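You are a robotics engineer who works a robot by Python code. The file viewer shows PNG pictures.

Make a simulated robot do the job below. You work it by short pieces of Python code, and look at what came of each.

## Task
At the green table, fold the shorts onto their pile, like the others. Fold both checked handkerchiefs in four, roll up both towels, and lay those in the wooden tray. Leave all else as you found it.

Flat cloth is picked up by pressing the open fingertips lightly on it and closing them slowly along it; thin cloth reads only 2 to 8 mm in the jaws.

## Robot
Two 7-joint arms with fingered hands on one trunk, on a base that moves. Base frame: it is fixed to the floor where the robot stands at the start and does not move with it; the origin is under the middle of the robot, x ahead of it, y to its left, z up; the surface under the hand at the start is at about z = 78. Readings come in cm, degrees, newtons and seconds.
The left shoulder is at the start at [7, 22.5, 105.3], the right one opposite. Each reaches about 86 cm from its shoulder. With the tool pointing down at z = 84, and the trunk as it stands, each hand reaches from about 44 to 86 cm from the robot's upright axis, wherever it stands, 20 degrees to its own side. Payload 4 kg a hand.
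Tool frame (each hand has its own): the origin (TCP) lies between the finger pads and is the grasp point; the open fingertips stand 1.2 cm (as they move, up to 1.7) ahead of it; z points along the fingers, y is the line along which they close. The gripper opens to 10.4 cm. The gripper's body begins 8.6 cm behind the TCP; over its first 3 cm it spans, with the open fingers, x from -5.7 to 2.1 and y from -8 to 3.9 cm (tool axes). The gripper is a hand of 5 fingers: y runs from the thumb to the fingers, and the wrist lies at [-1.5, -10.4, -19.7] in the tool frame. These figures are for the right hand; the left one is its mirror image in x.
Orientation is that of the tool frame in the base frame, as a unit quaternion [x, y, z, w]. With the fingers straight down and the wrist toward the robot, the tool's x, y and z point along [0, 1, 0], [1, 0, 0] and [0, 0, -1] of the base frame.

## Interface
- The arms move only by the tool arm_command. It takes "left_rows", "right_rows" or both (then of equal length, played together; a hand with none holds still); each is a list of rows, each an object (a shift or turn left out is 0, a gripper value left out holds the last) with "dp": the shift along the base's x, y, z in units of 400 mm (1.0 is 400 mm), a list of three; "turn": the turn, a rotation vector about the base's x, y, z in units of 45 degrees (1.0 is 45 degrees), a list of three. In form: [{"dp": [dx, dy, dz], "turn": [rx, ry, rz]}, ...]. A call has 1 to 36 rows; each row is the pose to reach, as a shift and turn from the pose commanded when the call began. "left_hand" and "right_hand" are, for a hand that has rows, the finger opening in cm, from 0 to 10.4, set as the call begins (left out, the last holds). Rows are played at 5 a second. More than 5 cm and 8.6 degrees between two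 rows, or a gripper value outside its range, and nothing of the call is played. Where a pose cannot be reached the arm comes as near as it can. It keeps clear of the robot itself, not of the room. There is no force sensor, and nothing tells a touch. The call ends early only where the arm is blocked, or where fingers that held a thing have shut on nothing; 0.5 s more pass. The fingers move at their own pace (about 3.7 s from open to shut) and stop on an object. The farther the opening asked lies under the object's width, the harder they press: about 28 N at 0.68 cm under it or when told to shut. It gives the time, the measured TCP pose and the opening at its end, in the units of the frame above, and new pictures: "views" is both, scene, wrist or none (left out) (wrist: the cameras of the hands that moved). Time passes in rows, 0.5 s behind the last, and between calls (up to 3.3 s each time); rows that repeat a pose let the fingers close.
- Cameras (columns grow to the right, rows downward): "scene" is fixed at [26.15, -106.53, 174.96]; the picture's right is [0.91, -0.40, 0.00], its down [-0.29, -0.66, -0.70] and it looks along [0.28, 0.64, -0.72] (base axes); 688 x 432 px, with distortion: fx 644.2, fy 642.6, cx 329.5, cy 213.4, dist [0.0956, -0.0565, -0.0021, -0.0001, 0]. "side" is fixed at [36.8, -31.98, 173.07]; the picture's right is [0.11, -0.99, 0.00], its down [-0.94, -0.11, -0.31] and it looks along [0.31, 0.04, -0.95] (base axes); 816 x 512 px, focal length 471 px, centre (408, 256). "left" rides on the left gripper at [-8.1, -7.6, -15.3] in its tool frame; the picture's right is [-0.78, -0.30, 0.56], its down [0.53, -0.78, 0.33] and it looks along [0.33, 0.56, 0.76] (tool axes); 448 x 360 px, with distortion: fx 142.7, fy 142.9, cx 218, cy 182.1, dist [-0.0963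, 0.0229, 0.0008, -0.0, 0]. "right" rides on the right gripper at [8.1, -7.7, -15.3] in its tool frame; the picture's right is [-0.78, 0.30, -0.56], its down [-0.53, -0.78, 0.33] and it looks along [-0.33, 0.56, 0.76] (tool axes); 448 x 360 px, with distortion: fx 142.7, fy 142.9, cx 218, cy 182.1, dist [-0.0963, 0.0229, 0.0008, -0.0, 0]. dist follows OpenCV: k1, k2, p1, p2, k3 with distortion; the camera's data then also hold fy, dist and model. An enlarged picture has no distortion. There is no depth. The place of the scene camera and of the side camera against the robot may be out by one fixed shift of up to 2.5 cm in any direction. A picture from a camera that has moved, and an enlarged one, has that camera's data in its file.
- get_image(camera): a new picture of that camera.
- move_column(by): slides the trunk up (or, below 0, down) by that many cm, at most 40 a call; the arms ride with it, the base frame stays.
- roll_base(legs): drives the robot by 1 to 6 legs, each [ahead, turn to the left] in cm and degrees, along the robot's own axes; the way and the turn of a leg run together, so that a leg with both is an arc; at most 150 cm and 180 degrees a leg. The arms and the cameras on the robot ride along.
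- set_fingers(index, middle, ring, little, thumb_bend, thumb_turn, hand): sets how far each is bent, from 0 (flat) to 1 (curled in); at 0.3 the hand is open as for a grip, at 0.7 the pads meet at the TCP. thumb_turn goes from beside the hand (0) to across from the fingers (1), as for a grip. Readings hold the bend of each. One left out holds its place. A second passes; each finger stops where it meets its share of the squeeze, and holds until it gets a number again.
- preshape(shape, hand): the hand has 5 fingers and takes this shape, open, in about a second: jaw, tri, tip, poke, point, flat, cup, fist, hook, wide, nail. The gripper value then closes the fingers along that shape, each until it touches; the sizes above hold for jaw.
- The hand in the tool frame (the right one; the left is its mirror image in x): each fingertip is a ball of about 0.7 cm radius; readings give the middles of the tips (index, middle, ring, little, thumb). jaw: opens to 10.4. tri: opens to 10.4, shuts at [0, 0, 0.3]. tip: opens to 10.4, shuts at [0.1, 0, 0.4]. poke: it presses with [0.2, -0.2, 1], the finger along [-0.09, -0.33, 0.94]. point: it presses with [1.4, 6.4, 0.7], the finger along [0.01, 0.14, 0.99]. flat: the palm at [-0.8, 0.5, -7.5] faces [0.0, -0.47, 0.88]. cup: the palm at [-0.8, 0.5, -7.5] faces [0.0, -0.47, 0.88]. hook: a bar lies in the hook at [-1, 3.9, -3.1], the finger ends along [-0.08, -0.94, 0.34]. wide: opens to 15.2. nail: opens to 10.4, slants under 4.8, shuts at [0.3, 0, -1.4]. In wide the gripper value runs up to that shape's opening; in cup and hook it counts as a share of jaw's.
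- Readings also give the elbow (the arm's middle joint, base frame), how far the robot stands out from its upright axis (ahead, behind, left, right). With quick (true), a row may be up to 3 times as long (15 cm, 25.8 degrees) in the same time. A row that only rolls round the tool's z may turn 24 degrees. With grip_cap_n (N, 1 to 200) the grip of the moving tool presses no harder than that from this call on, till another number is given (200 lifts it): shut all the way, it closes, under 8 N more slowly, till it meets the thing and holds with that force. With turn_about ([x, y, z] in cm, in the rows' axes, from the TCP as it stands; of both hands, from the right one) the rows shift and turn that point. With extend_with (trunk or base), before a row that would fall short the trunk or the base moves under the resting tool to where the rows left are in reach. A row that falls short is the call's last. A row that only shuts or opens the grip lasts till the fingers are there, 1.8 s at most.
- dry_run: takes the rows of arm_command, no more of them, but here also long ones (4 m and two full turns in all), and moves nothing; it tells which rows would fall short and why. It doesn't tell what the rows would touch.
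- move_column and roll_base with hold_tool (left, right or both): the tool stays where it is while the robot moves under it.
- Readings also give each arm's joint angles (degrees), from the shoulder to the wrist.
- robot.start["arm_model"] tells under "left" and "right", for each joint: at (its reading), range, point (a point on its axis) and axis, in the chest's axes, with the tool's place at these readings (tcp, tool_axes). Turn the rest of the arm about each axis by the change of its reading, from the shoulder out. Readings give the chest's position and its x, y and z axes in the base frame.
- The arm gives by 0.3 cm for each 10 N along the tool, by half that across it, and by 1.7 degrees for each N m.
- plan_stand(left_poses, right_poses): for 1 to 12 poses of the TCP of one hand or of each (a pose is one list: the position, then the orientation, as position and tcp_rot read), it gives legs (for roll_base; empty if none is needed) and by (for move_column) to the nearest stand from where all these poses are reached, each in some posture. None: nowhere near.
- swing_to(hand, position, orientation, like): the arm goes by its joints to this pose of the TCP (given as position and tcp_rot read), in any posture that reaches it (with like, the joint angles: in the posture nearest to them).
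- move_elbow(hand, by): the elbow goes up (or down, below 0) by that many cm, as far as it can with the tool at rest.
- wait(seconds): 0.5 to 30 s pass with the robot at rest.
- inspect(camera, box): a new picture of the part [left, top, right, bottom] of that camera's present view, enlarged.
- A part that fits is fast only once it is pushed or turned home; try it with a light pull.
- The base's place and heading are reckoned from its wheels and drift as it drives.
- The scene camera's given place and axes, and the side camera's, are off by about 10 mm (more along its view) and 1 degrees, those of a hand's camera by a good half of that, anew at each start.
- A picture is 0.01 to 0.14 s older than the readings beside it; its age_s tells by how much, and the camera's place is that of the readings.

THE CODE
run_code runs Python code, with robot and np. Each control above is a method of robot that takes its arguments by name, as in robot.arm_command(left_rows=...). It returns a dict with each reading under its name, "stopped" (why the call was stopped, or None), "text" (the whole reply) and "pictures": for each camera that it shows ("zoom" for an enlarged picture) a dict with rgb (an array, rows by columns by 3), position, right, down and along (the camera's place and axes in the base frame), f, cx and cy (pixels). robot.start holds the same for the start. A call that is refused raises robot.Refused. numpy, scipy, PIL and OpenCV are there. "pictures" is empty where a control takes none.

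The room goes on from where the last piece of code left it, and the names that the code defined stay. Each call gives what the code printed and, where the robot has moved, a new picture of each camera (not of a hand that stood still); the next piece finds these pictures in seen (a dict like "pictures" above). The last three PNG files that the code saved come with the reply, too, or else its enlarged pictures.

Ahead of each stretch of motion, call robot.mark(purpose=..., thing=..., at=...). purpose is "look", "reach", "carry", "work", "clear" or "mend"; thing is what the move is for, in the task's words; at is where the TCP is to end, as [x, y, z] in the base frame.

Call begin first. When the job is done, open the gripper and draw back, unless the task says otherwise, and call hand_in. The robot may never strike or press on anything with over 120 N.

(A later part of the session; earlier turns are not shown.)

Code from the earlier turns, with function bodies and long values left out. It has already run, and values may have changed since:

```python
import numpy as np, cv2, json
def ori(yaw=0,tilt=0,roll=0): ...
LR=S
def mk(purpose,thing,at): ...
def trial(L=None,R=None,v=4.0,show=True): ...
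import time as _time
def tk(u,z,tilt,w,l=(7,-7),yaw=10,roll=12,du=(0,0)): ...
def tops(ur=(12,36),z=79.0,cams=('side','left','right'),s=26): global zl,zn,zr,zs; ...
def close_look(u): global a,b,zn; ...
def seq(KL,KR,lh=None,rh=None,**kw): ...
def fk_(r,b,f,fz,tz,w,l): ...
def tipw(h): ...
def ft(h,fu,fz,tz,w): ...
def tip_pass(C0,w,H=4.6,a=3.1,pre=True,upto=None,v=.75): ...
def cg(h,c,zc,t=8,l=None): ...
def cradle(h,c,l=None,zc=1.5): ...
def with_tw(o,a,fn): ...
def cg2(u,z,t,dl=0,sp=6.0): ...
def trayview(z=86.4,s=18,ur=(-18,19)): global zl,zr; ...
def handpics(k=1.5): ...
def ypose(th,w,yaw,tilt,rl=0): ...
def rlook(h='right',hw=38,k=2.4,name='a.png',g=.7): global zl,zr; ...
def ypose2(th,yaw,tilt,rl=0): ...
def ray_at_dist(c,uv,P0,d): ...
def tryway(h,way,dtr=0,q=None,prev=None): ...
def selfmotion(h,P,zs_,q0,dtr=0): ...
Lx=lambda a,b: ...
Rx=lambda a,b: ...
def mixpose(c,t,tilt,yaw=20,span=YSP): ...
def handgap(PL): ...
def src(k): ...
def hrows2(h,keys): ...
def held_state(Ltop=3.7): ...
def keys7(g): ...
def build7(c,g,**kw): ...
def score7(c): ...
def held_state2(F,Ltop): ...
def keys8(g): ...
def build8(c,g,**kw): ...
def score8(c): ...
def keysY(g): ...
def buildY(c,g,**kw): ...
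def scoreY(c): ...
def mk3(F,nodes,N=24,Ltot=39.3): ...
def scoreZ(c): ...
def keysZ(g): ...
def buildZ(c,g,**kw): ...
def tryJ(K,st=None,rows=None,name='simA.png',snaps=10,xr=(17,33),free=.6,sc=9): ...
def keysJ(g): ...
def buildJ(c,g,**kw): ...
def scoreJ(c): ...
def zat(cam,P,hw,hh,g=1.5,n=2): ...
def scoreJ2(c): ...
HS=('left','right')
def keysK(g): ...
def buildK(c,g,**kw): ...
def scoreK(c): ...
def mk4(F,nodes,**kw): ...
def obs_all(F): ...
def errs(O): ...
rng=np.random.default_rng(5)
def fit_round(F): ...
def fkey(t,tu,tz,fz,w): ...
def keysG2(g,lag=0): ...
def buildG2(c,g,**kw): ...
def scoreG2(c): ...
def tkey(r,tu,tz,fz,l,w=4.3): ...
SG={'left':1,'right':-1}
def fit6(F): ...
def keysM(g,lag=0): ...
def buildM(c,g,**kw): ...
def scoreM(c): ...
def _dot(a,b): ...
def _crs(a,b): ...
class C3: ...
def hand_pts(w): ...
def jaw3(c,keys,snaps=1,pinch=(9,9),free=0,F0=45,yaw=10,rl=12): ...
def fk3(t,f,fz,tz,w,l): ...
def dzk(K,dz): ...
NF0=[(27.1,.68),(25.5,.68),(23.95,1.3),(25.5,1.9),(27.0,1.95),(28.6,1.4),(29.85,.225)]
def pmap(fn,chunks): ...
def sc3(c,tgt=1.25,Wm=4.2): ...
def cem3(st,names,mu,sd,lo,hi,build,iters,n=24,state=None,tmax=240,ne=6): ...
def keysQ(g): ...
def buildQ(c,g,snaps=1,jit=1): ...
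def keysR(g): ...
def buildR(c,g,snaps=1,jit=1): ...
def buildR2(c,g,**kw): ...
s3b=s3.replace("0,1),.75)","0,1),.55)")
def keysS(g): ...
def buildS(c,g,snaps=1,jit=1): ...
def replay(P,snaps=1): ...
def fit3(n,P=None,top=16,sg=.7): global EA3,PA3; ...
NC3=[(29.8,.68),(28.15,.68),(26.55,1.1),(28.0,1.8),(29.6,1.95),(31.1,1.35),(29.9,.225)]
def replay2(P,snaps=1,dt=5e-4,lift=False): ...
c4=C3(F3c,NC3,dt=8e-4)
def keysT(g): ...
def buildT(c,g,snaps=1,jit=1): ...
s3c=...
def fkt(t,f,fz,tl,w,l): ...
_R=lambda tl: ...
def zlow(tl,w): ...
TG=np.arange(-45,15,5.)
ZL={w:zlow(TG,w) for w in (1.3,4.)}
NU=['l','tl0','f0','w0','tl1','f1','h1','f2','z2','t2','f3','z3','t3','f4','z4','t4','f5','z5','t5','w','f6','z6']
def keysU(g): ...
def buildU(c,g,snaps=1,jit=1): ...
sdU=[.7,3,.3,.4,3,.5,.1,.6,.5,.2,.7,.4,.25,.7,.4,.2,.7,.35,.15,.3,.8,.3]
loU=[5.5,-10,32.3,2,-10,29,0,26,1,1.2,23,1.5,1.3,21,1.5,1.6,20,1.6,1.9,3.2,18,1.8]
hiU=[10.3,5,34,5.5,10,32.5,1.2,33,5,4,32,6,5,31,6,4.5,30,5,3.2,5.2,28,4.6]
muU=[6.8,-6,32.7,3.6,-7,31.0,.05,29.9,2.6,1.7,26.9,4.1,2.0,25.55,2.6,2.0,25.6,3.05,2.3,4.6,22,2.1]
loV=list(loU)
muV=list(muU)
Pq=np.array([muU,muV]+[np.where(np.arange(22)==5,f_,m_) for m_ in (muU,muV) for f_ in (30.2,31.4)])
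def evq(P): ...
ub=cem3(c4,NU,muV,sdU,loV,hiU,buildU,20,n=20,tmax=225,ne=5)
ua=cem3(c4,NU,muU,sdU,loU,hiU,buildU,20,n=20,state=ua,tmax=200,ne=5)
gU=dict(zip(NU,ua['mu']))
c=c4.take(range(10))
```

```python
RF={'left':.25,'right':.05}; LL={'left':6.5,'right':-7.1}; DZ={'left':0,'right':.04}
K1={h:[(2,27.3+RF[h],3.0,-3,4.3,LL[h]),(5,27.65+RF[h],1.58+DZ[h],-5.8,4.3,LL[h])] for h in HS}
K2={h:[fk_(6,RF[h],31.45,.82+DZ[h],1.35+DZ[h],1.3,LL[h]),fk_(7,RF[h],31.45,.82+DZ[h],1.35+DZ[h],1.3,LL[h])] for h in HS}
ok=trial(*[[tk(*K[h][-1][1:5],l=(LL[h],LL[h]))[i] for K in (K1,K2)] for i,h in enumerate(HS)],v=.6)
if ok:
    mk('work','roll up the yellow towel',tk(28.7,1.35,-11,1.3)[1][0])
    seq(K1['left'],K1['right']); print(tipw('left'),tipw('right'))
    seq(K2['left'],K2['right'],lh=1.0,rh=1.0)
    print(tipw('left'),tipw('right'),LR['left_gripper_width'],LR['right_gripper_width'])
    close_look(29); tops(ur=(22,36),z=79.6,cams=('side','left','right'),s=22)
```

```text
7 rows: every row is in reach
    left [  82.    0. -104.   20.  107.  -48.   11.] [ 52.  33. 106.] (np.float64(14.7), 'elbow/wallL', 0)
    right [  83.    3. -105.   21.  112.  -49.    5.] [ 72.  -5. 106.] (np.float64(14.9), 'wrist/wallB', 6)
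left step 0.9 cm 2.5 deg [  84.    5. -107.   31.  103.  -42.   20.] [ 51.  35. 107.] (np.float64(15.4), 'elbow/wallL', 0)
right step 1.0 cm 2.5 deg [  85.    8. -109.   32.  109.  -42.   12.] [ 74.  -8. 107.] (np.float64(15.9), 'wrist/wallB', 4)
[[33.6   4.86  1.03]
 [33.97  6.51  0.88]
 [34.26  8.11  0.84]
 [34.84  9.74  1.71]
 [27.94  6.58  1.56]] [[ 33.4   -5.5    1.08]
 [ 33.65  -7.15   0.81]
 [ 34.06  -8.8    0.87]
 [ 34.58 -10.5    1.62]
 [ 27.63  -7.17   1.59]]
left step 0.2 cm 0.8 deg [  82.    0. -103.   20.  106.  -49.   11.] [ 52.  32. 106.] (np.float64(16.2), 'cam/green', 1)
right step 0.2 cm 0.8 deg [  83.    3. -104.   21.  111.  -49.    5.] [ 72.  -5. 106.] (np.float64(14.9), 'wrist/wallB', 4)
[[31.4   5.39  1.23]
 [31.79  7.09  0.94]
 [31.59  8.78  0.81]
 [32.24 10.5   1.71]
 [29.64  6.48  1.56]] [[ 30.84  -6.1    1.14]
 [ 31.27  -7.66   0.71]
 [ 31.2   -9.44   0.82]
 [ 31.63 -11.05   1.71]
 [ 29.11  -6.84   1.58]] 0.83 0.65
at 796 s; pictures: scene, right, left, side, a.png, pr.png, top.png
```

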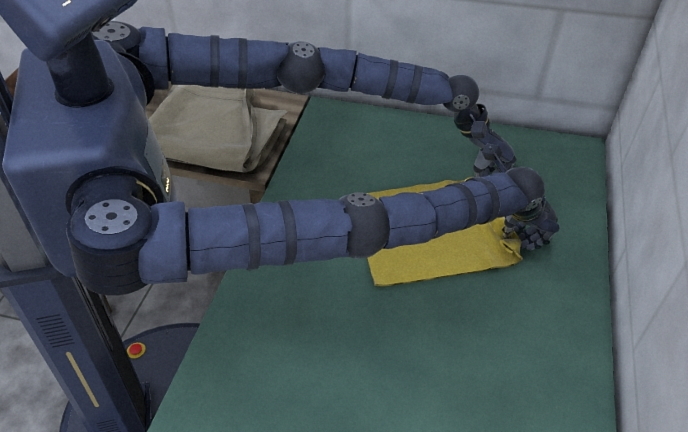

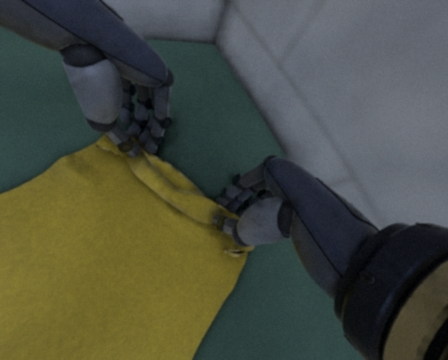

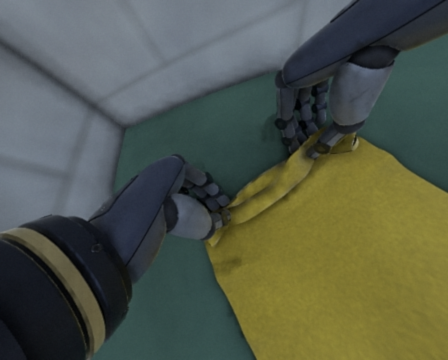

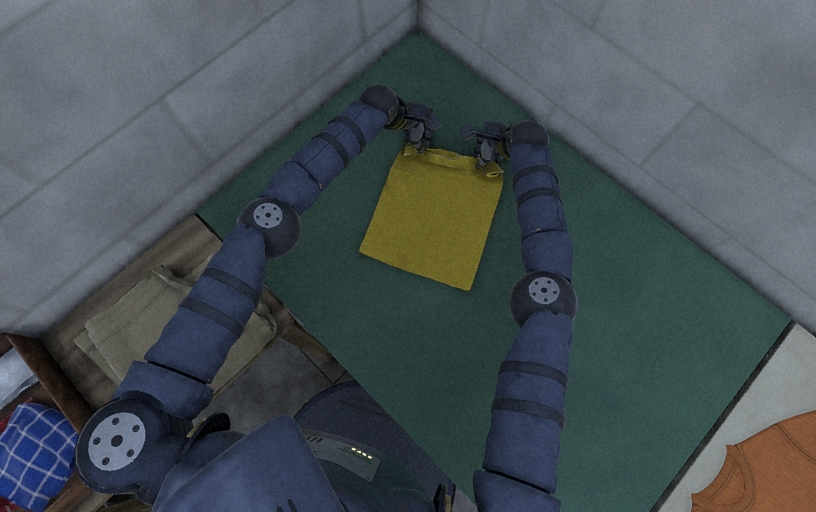

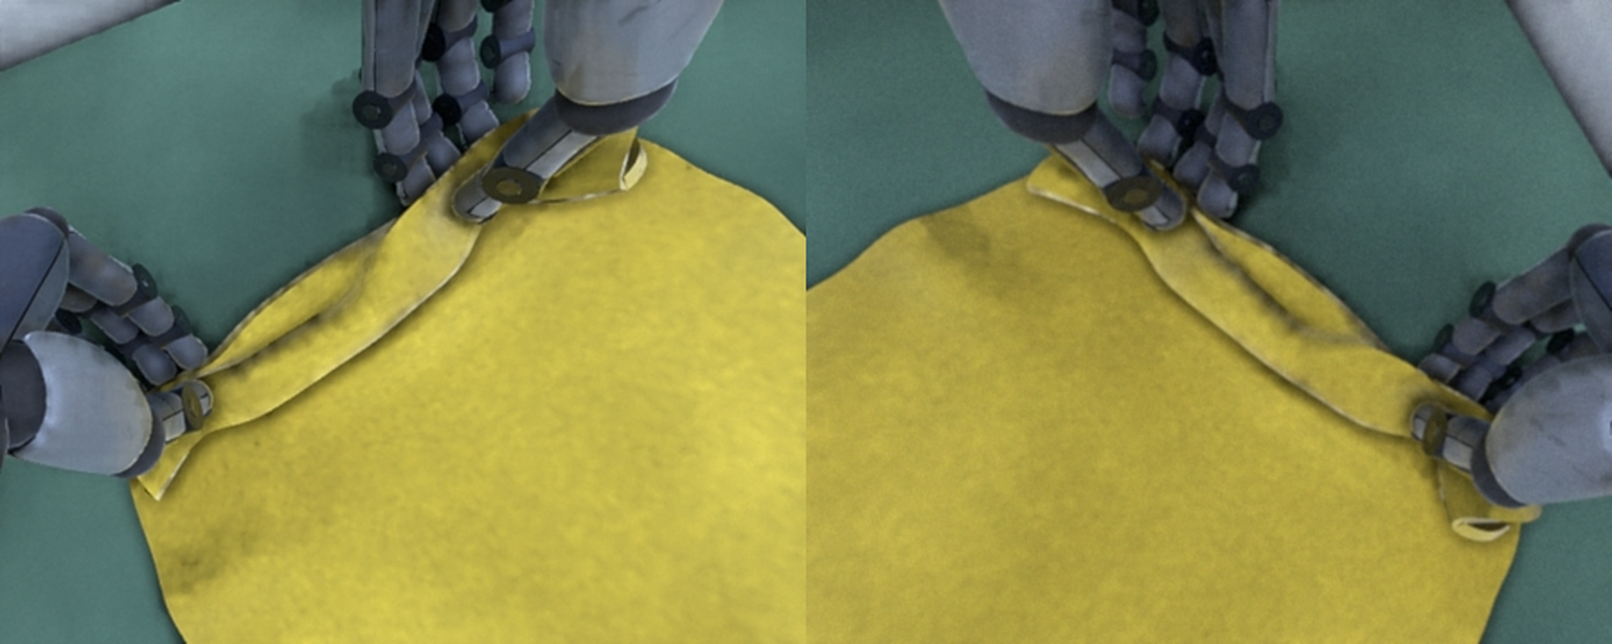

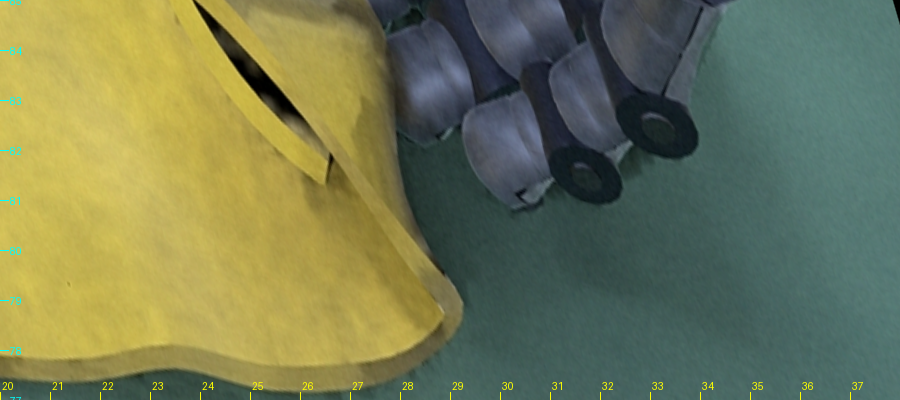

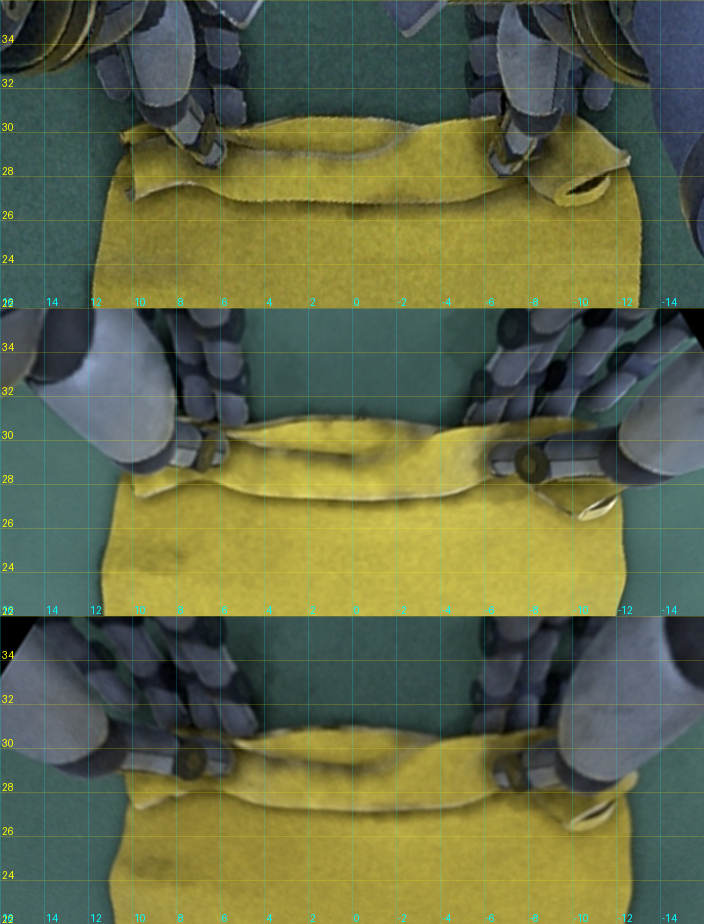

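```python
RF={'left':.3,'right':-.05}
mk('work','roll up the yellow towel',tk(25.3,2.3,45,1.3)[1][0])
seq(*[[fk_(6,RF[h],30.08,2.7,1.48,1.3,LL[h]+.1*SG[h]),fk_(10,RF[h],27.6,4.2,2.2,1.3,LL[h]+.2*SG[h])] for h in HS])
print(tipw('left'),tipw('right'),LR['left_gripper_width'],LR['right_gripper_width'])
close_look(28); tops(ur=(20,34),z=80.5,cams=('side',),s=26)
```

```text
left step 0.8 cm 6.2 deg [  70.   26. -104.   82.  -27.  -53.  128.] [ 41.  44. 100.] (np.float64(3.9), 'wrist/green', 9)
right step 0.7 cm 6.2 deg [ 63.  32. -92.  84. -33. -44. 123.] [ 74. -23.  98.] (np.float64(3.9), 'wrist/green', 9)
[[27.45  6.24  3.75]
 [27.95  7.9   3.78]
 [27.51  9.49  3.14]
 [27.03 11.28  3.78]
 [26.29  6.85  2.6 ]] [[ 27.1   -6.85   3.95]
 [ 27.48  -8.41   3.63]
 [ 27.07 -10.21   3.09]
 [ 26.57 -11.92   3.72]
 [ 25.71  -7.27   2.43]] 0.4 0.5
at 799 s; pictures: scene, right, left, side, a.png, pr.png, top.png
```

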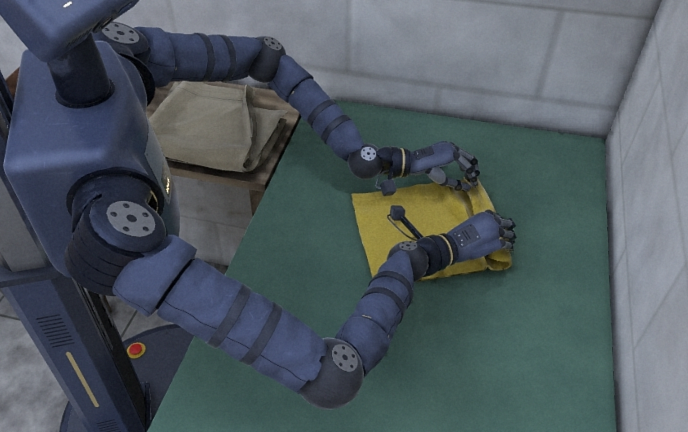

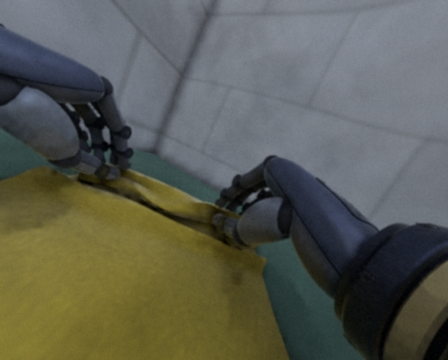

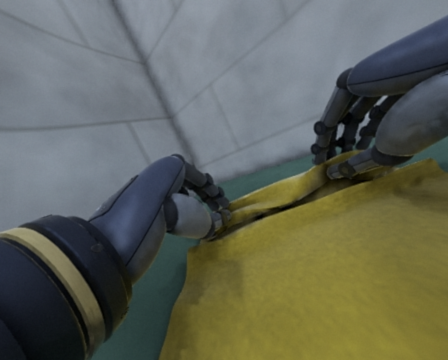

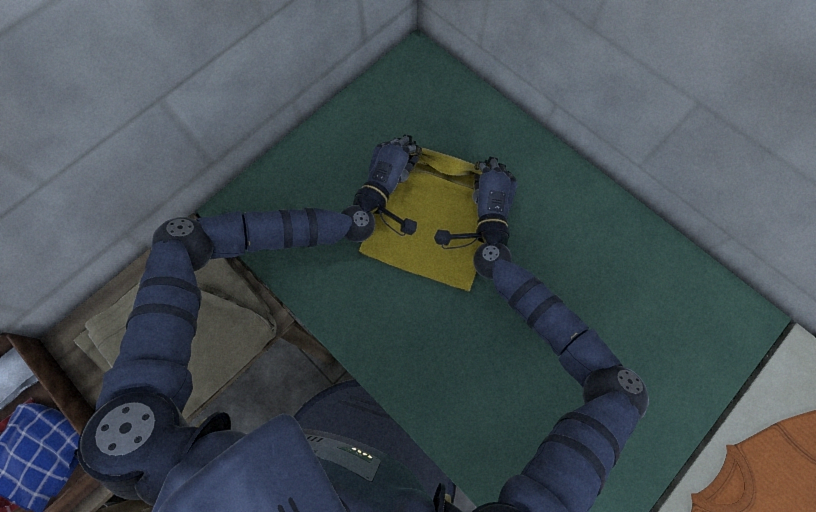

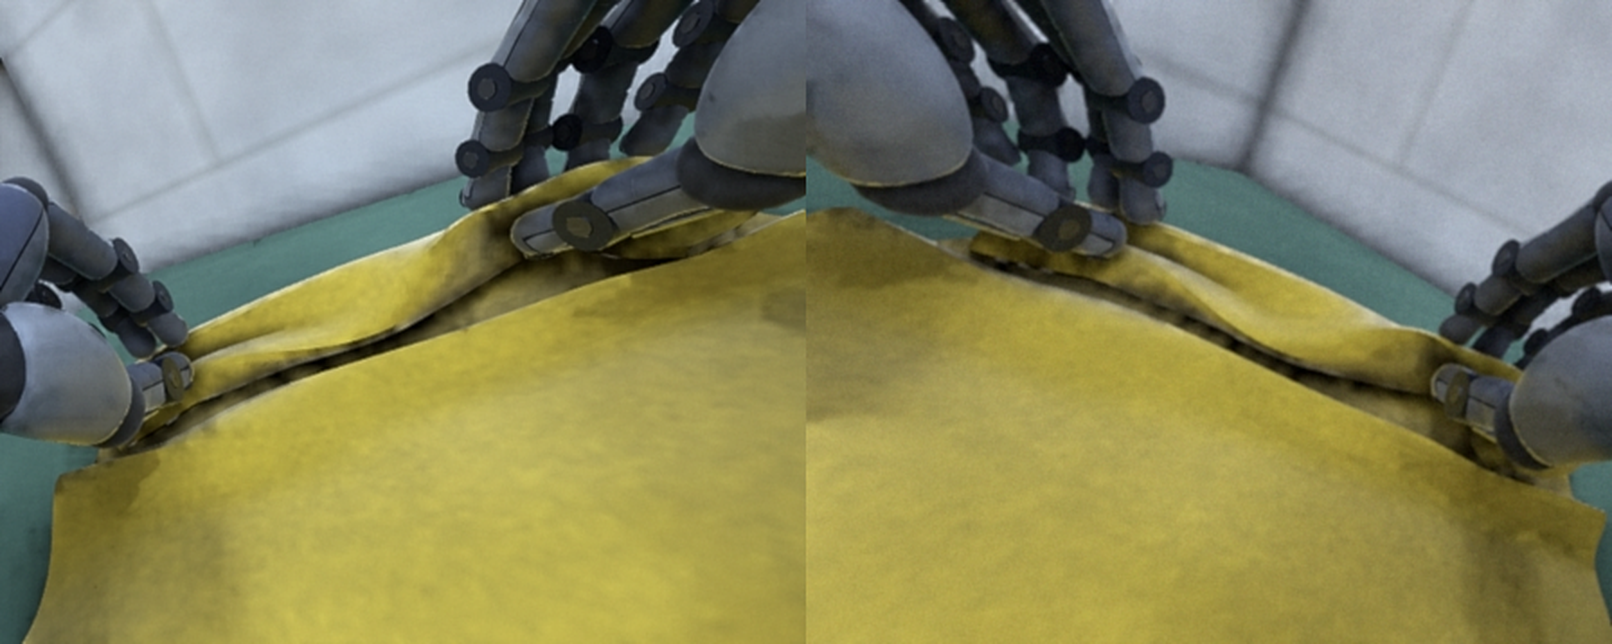

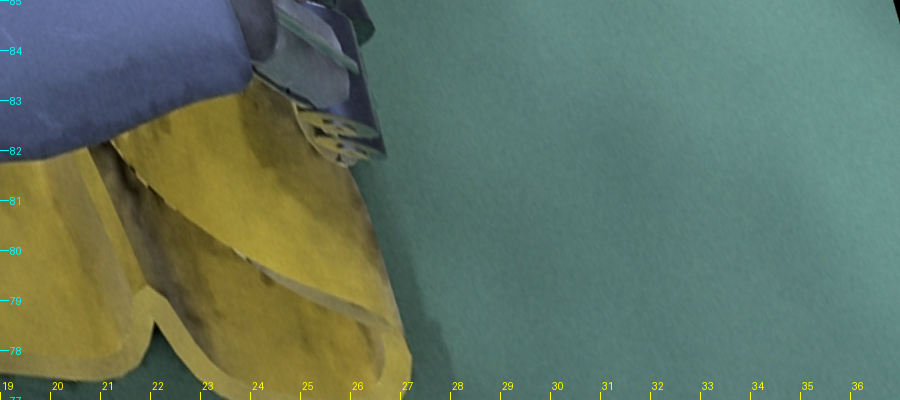

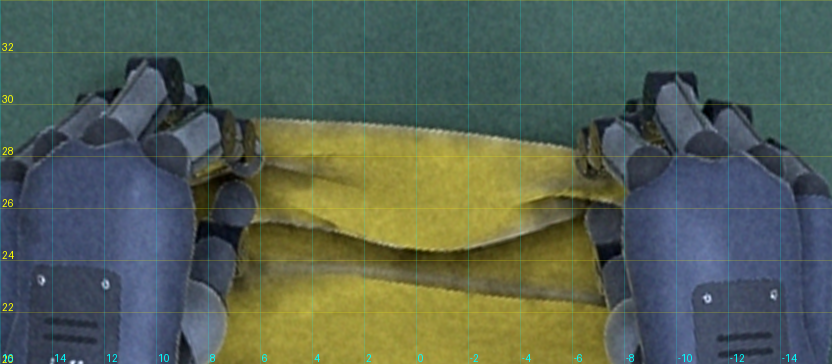

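```python
mk('mend','smooth the yellow towel',tk(26.3,3.6,2,4.3)[1][0])
seq(*[[fk_(4,RF[h],29.9,2.9,1.55,1.3,LL[h]+.2*SG[h]),fk_(9,RF[h],31.6,1.6,1.55,1.3,LL[h]+.35*SG[h]),fk_(11,RF[h],31.7,2.6,2.6,1.3,LL[h]+.35*SG[h])] for h in HS])
seq(*[[(2,28.2+RF[h],3.0,1,2.5,LL[h]+.3*SG[h]),(5,26.2+RF[h],3.9,2,4.3,LL[h]+.2*SG[h])] for h in HS],lh=4.4,rh=4.4)
print(tipw('left'),tipw('right'),LR['left_gripper_width'],LR['right_gripper_width'])
close_look(28); tops(ur=(20,35),z=79.4,cams=('side','left','right'),s=22)
```

```text
left step 0.7 cm 5.5 deg [  92.   10. -124.   48.  102.  -28.   37.] [ 49.  38. 111.] (np.float64(5.1), 'wrist/green', 0)
right step 0.7 cm 5.5 deg [  92.   14. -122.   49.  107.  -28.   28.] [ 75. -11. 111.] (np.float64(5.1), 'wrist/green', 0)
left step 0.6 cm 0.2 deg [  94.   13. -120.   56.   91.  -29.   47.] [ 48.  39. 112.] (np.float64(14.7), 'elbow/wallL', 4)
right step 0.6 cm 0.2 deg [  94.   17. -121.   57.   97.  -27.   38.] [ 76. -13. 112.] (np.float64(16.8), 'wrist/green', 0)
[[32.26  5.2   4.19]
 [32.57  6.91  3.78]
 [32.92  8.51  3.9 ]
 [33.22 10.25  4.74]
 [26.55  6.74  3.92]] [[ 31.89  -5.88   4.22]
 [ 32.13  -7.51   3.88]
 [ 32.61  -9.24   3.88]
 [ 32.93 -10.98   4.71]
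 [ 26.18  -7.38   3.87]] 4.32 4.18
at 803 s; pictures: scene, right, left, side, a.png, pr.png, top.png
```

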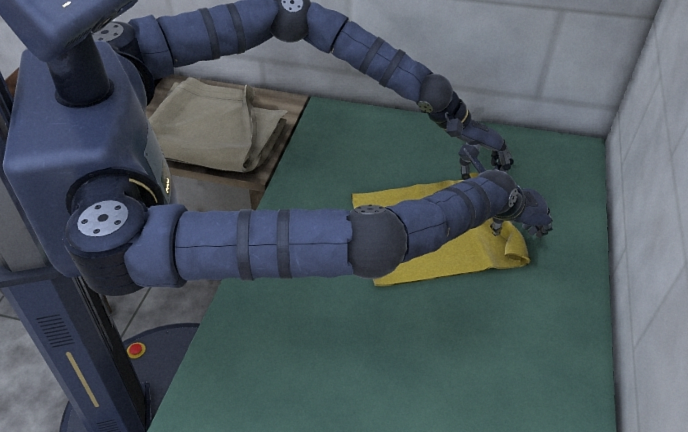

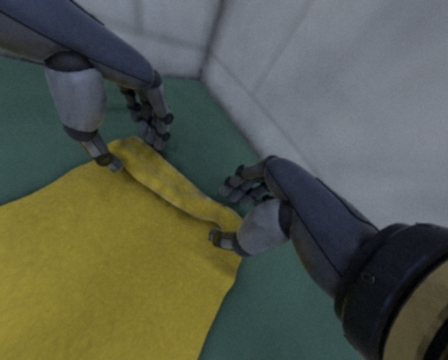

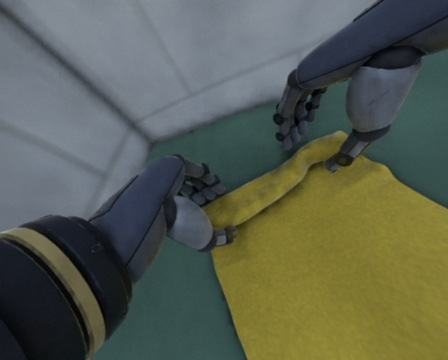

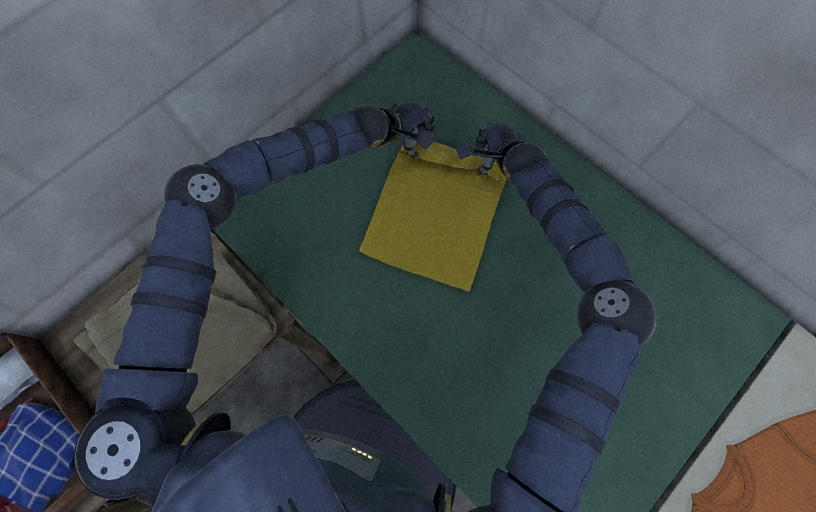

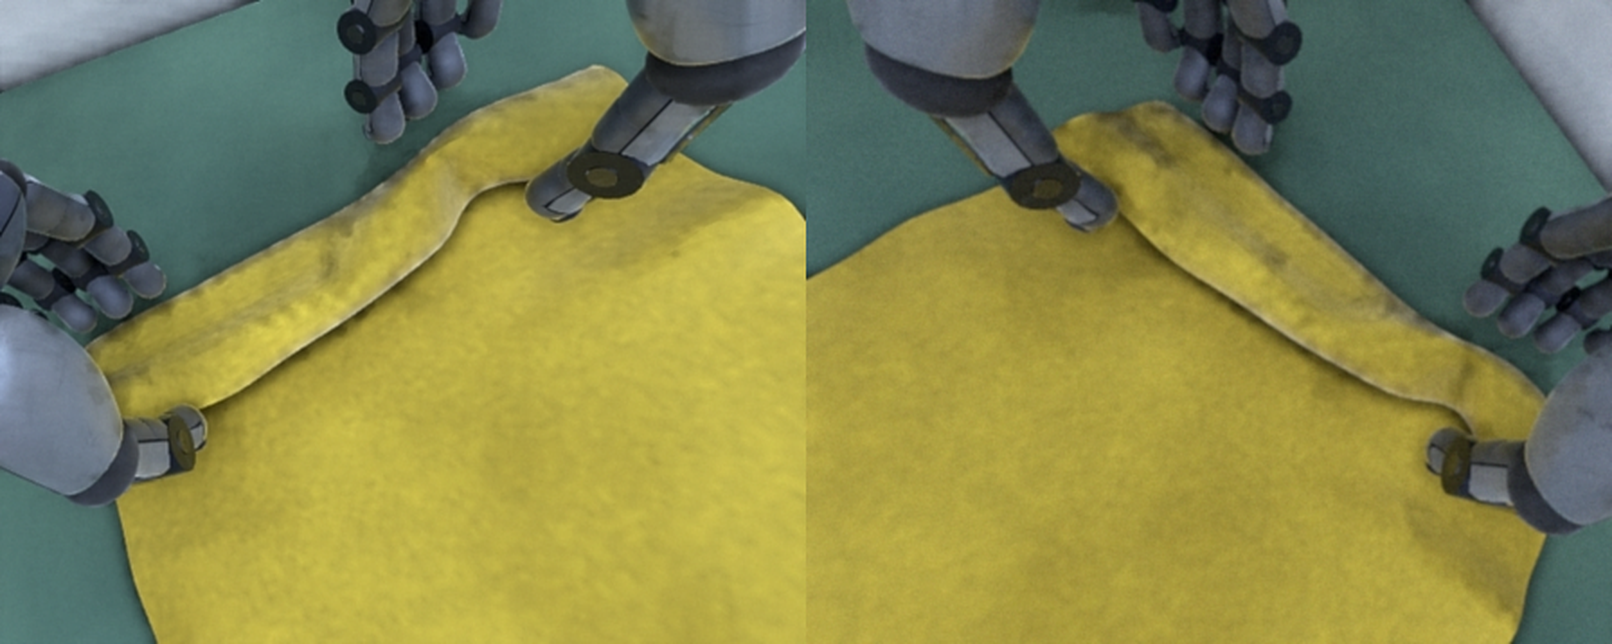

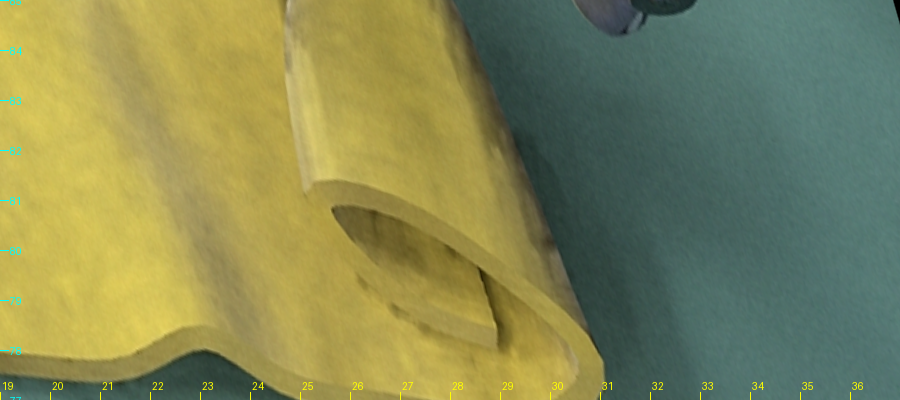

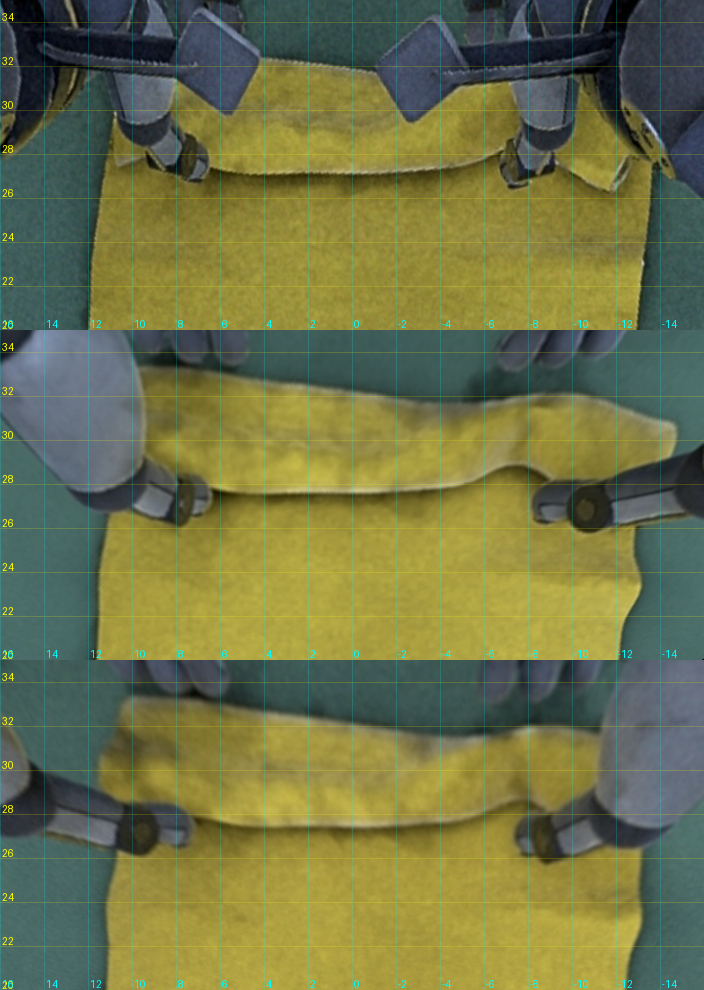

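```python
s3d=s3c.replace("A[2]-=981;","A[2]-=981; A[2,:,0]-=981*s.ex;").replace("s.v[:2,:,0]=0; ","").replace("s.R,s.C,s.l,s.t,s.dt=R,C,l,t,dt","s.R,s.C,s.l,s.t,s.dt=R,C,l,t,dt; s.ex=25-R").replace("pen=t/2-s.x[2];","pen=t/2-s.x[2]; pen[:,0]+=981*s.ex/kc;")
exec(s3d)
KH3=[(0,27.65,2.9,-5.8,4.3,6.7),(.25,27.65,1.58,-5.8,4.3,6.7),fk3(.9,31.45,1.02,1.5,1.3,6.7),fk3(1.1,31.45,1.02,1.5,1.3,6.7)]
KI3=[fk3(0,31.45,1.02,1.5,1.3,6.7),fk3(.6,30.08,2.7,1.6,1.3,6.8),fk3(1.1,27.6,4.1,2.2,1.3,6.9)]
def replay3(P,snaps=1,dt=6e-4):
    F=P[:,:7].copy(); F[:,5]=np.exp(F[:,5]); g=lambda v,m,s_:np.minimum(((v-m)/s_)**2,9); E=[]
    c=C3(F,NF0,R=16,dt=dt); c.run(.15); x0=c.x[0,:,0].mean(1); c.log=[]; tn,a,b,h,_=c.dims(); e0=g(a[:,0],23.9,.4)+g(h[:,0],2.0,.5)
    jaw3(c,[(0,22.6,1.15,28,4.3,8.2),(.6,25.9,1.15,28.5,4.3,8.2),(.9,26.8,1.15,10,5.5,8.2),(1.0,26.8,1.15,10,5.5,8.2)],1); tn,a,b,h,_=c.dims()
    E.append(e0+g(a[:,0],26.4,.4)+g(b[:,0],31.6,.4)+g(a[:,7],26.8,.6)+g(b[:,7],31.6,.5)+g(h[:,7],2.2,.5)+g(h[:,0],2.2,.6)+g(c.x[0,:,0].mean(1)-x0,.2,.3))
    c.run(.15); c.log.pop(); c.wv[:]=99; x0=c.x[0,:,0].mean(1); jaw3(c,KH3,snaps,pinch=(.25,9),F0=900); tn,a,b,h,_=c.dims()
    E.append(g(a[:,0],27.0,.6)+g(b[:,0],30.8,.4)+g(b[:,7],30.1,.7)+g(c.x[0,:,0].mean(1)-x0,.9,.5)+g(c.x[1,:,-5:,7].min(1),10.2,1.0))
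    jaw3(c,KI3,snaps,pinch=(0,9),F0=900); rid=c.x[2,:,1:7].max(1); fr=c.x[0,:,-7:].min(1); re=c.x[0].max(1)
    E.append(g(rid[:,0],1.3,.45)+g(rid[:,7],1.6,.5)+g(fr[:,0],24.6,.7)+g(re[:,0],28.9,.6)+g(fr[:,7],23.5,.8))
    return c,np.nan_to_num(np.array(E).T,nan=99)
lo3=np.array([1.4,.3,.5,.0,.12,np.log(.01),.2,0]); hi3=np.array([2.7,1.3,1.8,.7,.7,np.log(.8),1.6,0]); PP=[]; EE=[]; t0=_time.time()
def fit3(n,P=None,top=20,sg=.6):
    global PA3,EA3
    if P is None:
        k=np.argsort(EA3.sum(1))[:top]; P=np.clip(PA3[rng.choice(k,n)]+(sg*PA3[k].std(0)+.02*(hi3-lo3))*rng.standard_normal((n,8)),lo3,hi3)
    E=np.vstack(pmap(lambda p:replay3(p)[1],[P[:n//2],P[n//2:]])); PP.append(P); EE.append(E); PA3=np.vstack(PP); EA3=np.vstack(EE); print(round(_time.time()-t0),np.sort(E.sum(1))[:5].round(1))
for _ in range(3): fit3(100,rng.uniform(lo3,hi3,(100,8)))
while _time.time()-t0<225: fit3(80)
k=np.argsort(EA3.sum(1))
for b in k[:24]: print(PA3[b,:7].round(2),EA3[b].round(1))
c,E=replay3(PA3[k[:8]],4); c.draw('simA.png',sc=11,xr=(19,34))
```

```text
23 [28.3 29.3 30.3 31.3 32.1]
48 [28.8 29.3 30.2 30.6 31.5]
73 [29.7 30.9 34.5 35.1 35.3]
92 [27.8 28.8 29.2 29.5 29.7]
112 [27.9 28.5 29.5 29.6 29.8]
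133 [27.9 28.2 28.7 28.8 28.9]
154 [27.7 28.3 28.7 28.9 29. ]
177 [28.3 28.4 28.4 28.4 28.6]
197 [28.2 28.4 28.6 28.6 28.8]
218 [27.6 27.8 27.8 27.8 28.1]
237 [27.9 28.3 28.4 28.5 28.6]
[ 2.19  0.91  0.7   0.3   0.58 -3.24  0.57] [ 2.4  9.6 15.6]
[ 1.95  1.12  1.8   0.42  0.52 -3.14  0.69] [ 2.   9.8 15.9]
[ 2.04  1.22  1.77  0.37  0.59 -2.9   0.81] [ 1.8 10.  16. ]
[ 2.22  0.44  1.48  0.29  0.31 -4.21  0.37] [ 3.3  9.1 15.4]
[ 2.33  0.51  1.37  0.3   0.42 -4.34  0.47] [ 3.9  8.4 15.5]
[ 1.69  1.02  1.55  0.55  0.36 -3.56  0.44] [ 3.5  9.  15.3]
[ 2.1   0.98  0.77  0.31  0.58 -3.42  0.2 ] [ 1.5 10.1 16.3]
[ 1.97  0.89  1.37  0.69  0.57 -3.04  0.74] [ 2.   9.2 16.7]
[ 1.97  1.3   1.8   0.45  0.62 -2.79  0.73] [ 1.7 10.1 16.1]
[ 2.13  1.15  1.78  0.46  0.63 -2.68  0.73] [ 3.2  8.9 16. ]
[ 2.02  1.23  1.77  0.34  0.64 -2.71  0.88] [ 1.3 10.8 16.1]
[ 2.03  1.3   1.74  0.46  0.61 -2.81  0.94] [ 2.5  9.7 15.9]
[ 2.11  1.2   1.8   0.37  0.56 -2.86  0.75] [ 3.   9.3 15.8]
[ 1.9   0.65  1.8   0.7   0.39 -3.36  1.39] [ 2.7  9.  16.5]
[ 2.07  1.3   1.28  0.35  0.63 -2.38  0.5 ] [ 2.1 10.5 15.7]
[ 1.84  0.7   1.78  0.56  0.35 -4.    1.44] [ 2.8  9.1 16.3]
[ 1.71  1.23  1.13  0.7   0.41 -3.24  0.51] [ 4.   9.3 15. ]
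[ 2.14  1.1   0.7   0.33  0.53 -3.46  0.63] [ 3.6  9.9 14.8]
[ 2.03  0.99  1.09  0.57  0.54 -3.07  0.52] [ 3.   8.7 16.7]
[ 2.13  0.84  1.42  0.42  0.49 -3.08  0.38] [ 3.7  8.6 16. ]
[ 1.76  1.04  1.23  0.61  0.42 -3.09  0.29] [ 3.5  9.7 15.1]
[ 2.1   0.8   1.68  0.52  0.54 -3.01  0.26] [ 2.8  8.7 16.8]
[ 2.14  0.75  1.8   0.51  0.54 -2.8   0.48] [ 3.2  8.8 16.4]
[ 1.98  1.13  1.77  0.37  0.47 -3.06  0.7 ] [ 3.2  9.7 15.5]
at 803 s; pictures: simA.png
```

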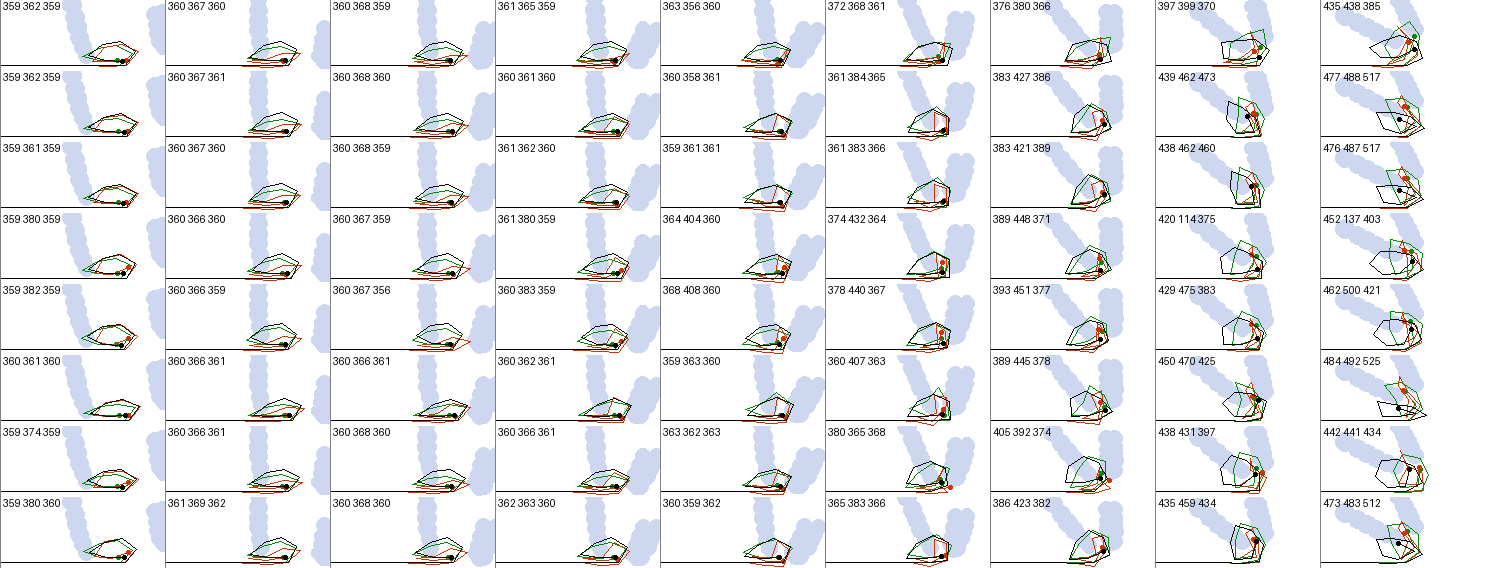

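```python
print(LR['left_bend'],LR['right_bend'])
F3d=np.array([[2.19,.91,.7,.3,.45,.04,.57],[1.95,1.1,1.6,.42,.45,.045,.69],[2.22,.44,1.4,.29,.31,.02,.4],[1.69,1.0,1.5,.55,.36,.03,.44],[1.9,.65,1.1,.6,.39,.1,1.0],[1.75,.5,1.3,.2,.4,.2,.5],[2.15,.65,.85,.35,.4,.15,.5],[1.6,.6,1.0,.15,.4,.3,.5]])
c5=C3(F3d,NC3,R=14,dt=9e-4); jaw3(c5,[(0,25.3,1.1,.5,6,6.5),(.5,26.5,1.1,.5,6,6.5),(.6,26.5,1.1,.5,6,6.5)],1); c5.run(.4); c5.wv[:]=99; print(np.round(c5.dims()[1:4],1)[:,:,[0,4,7]].transpose(1,0,2).reshape(8,-1))
NW=['l','tu1','w1','tu2','t2','tl2','tu3','t3','tl3','tu4','t4','tl4','f5','z5','f6','z6']
def keysW(g):
    l=g['l']; w=g['w1']; w5=4.3
    return [(0,25.7,1.2,-1.2,5.6,l),(.5,g['tu1'],1.2,-1.2,w,l),(.9,g['tu2'],g['t2'],g['tl2'],w,l),(1.25,g['tu3'],g['t3'],g['tl3'],w,l),(1.6,g['tu4'],g['t4'],g['tl4'],w,l),fk3(2.0,g['f5'],g['z5'],2.2,w5,l),fk3(2.3,g['f6'],g['z6'],2.25,w5,l)]
def buildW(c,g,snaps=1,jit=1):
    g=dict(g); du=rng.uniform(-.35,.35,c.B)*jit; dz=rng.uniform(-.05,.15,c.B)*jit
    for k in ('tu1','tu2','tu3','tu4','f5','f6'): g[k]=g[k]+du
    for k in ('t2','t3','t4','z5','z6'): g[k]=g[k]+dz
    jaw3(c,keysW(g),snaps); s1=sc3(c); c.run(.25); return (s1+sc3(c))/2+.15*(np.minimum(c.dims()[3],3).mean(1)-2.5)
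sdW=[.8,.5,.4,.5,.12,7,.6,.2,5,.7,.25,8,.7,.35,.8,.3]; loW=[5.5,25.7,1.7,24,1.2,0,22,1.55,5,20,1.8,0,20,2.3,18,2.4]; hiW=[10,29.5,4,29.5,2.5,46,29,4,46,28,4,46,30,5,28,4.6]
wa=cem3(c5,NW,[7,27.4,2.4,27.0,1.25,24,25.9,1.6,43,23.6,2.0,28,25.3,3.0,23,2.8],sdW,loW,hiW,buildW,20,n=28,tmax=255)
```

```text
[0.53, 0.53, 0.53, 0.53, 0.53, 1.0] [0.53, 0.53, 0.53, 0.53, 0.54, 1.0]
[[26.5 26.7 26.4 31.5 31.5 31.4  1.7  1.7  1.9]
 [26.6 26.8 26.4 31.6 31.6 31.5  1.4  1.5  1.6]
 [26.7 26.9 26.6 31.6 31.6 31.5  1.5  1.6  1.8]
 [26.4 26.7 26.4 31.6 31.6 31.6  1.3  1.4  1.3]
 [26.9 26.9 26.8 31.7 31.7 31.7  1.6  1.6  1.5]
 [26.9 26.9 26.8 31.7 31.7 31.7  1.4  1.4  1.3]
 [27.  27.  26.9 31.7 31.7 31.7  1.6  1.6  1.5]
 [27.  26.9 26.8 31.7 31.7 31.7  1.4  1.4  1.3]]
-0.16/0.27/-0.09 0.16/0.38/0.01 0.37/0.37/0.09 0.34/0.45/0.14 0.29/0.43/0.21 0.38/0.49/0.24 0.33/0.64/0.34 0.41/0.72/0.44 0.56/0.64/0.41 0.60/0.67/0.43 0.50/0.63/0.47 0.53/0.80/0.49 
{'l': 6.4, 'tu1': 29.35, 'w1': 2.03, 'tu2': 26.74, 't2': 1.32, 'tl2': 11.0, 'tu3': 25.14, 't3': 1.62, 'tl3': 31.15, 'tu4': 24.6, 't4': 1.84, 'tl4': 13.29, 'f5': 26.38, 'z5': 2.73, 'f6': 23.07, 'z6': 2.57}
at 803 s; pictures: none, as the robot has not moved
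```

```python
wa=cem3(c5,NW,wa['mu'],sdW,loW,hiW,buildW,20,n=28,state=wa,tmax=200)
gW=dict(zip(NW,wa['mu'])); c=c5.take(range(8)); print(buildW(c,gW,snaps=12,jit=0).round(2)); c.draw('simA.png',sc=9,xr=(20,34)); print(np.round(keysW(gW),2))
```

```text
0.46/0.69/0.47 0.71/0.74/0.54 0.66/0.80/0.51 0.64/0.82/0.57 0.74/0.86/0.58 0.78/0.84/0.64 0.74/0.81/0.64 0.79/0.88/0.71 0.79/0.84/0.70 0.77/0.84/0.67 
{'l': 6.53, 'tu1': 29.43, 'w1': 1.74, 'tu2': 26.54, 't2': 1.3, 'tl2': 0.65, 'tu3': 25.03, 't3': 1.58, 'tl3': 28.83, 'tu4': 25.2, 't4': 2.03, 'tl4': 9.67, 'f5': 26.4, 'z5': 2.58, 'f6': 22.94, 'z6': 2.58}
[-0.21  0.83  0.52  1.01  0.81  1.23  0.68  1.26]
[[ 0.   25.7   1.2  -1.2   5.6   6.53]
 [ 0.5  29.43  1.2  -1.2   1.74  6.53]
 [ 0.9  26.54  1.3   0.65  1.74  6.53]
 [ 1.25 25.03  1.58 28.83  1.74  6.53]
 [ 1.6  25.2   2.03  9.67  1.74  6.53]
 [ 2.   20.61  2.2   3.73  4.3   6.53]
 [ 2.3  17.15  2.25  3.22  4.3   6.53]]
at 803 s; pictures: simA.png
```

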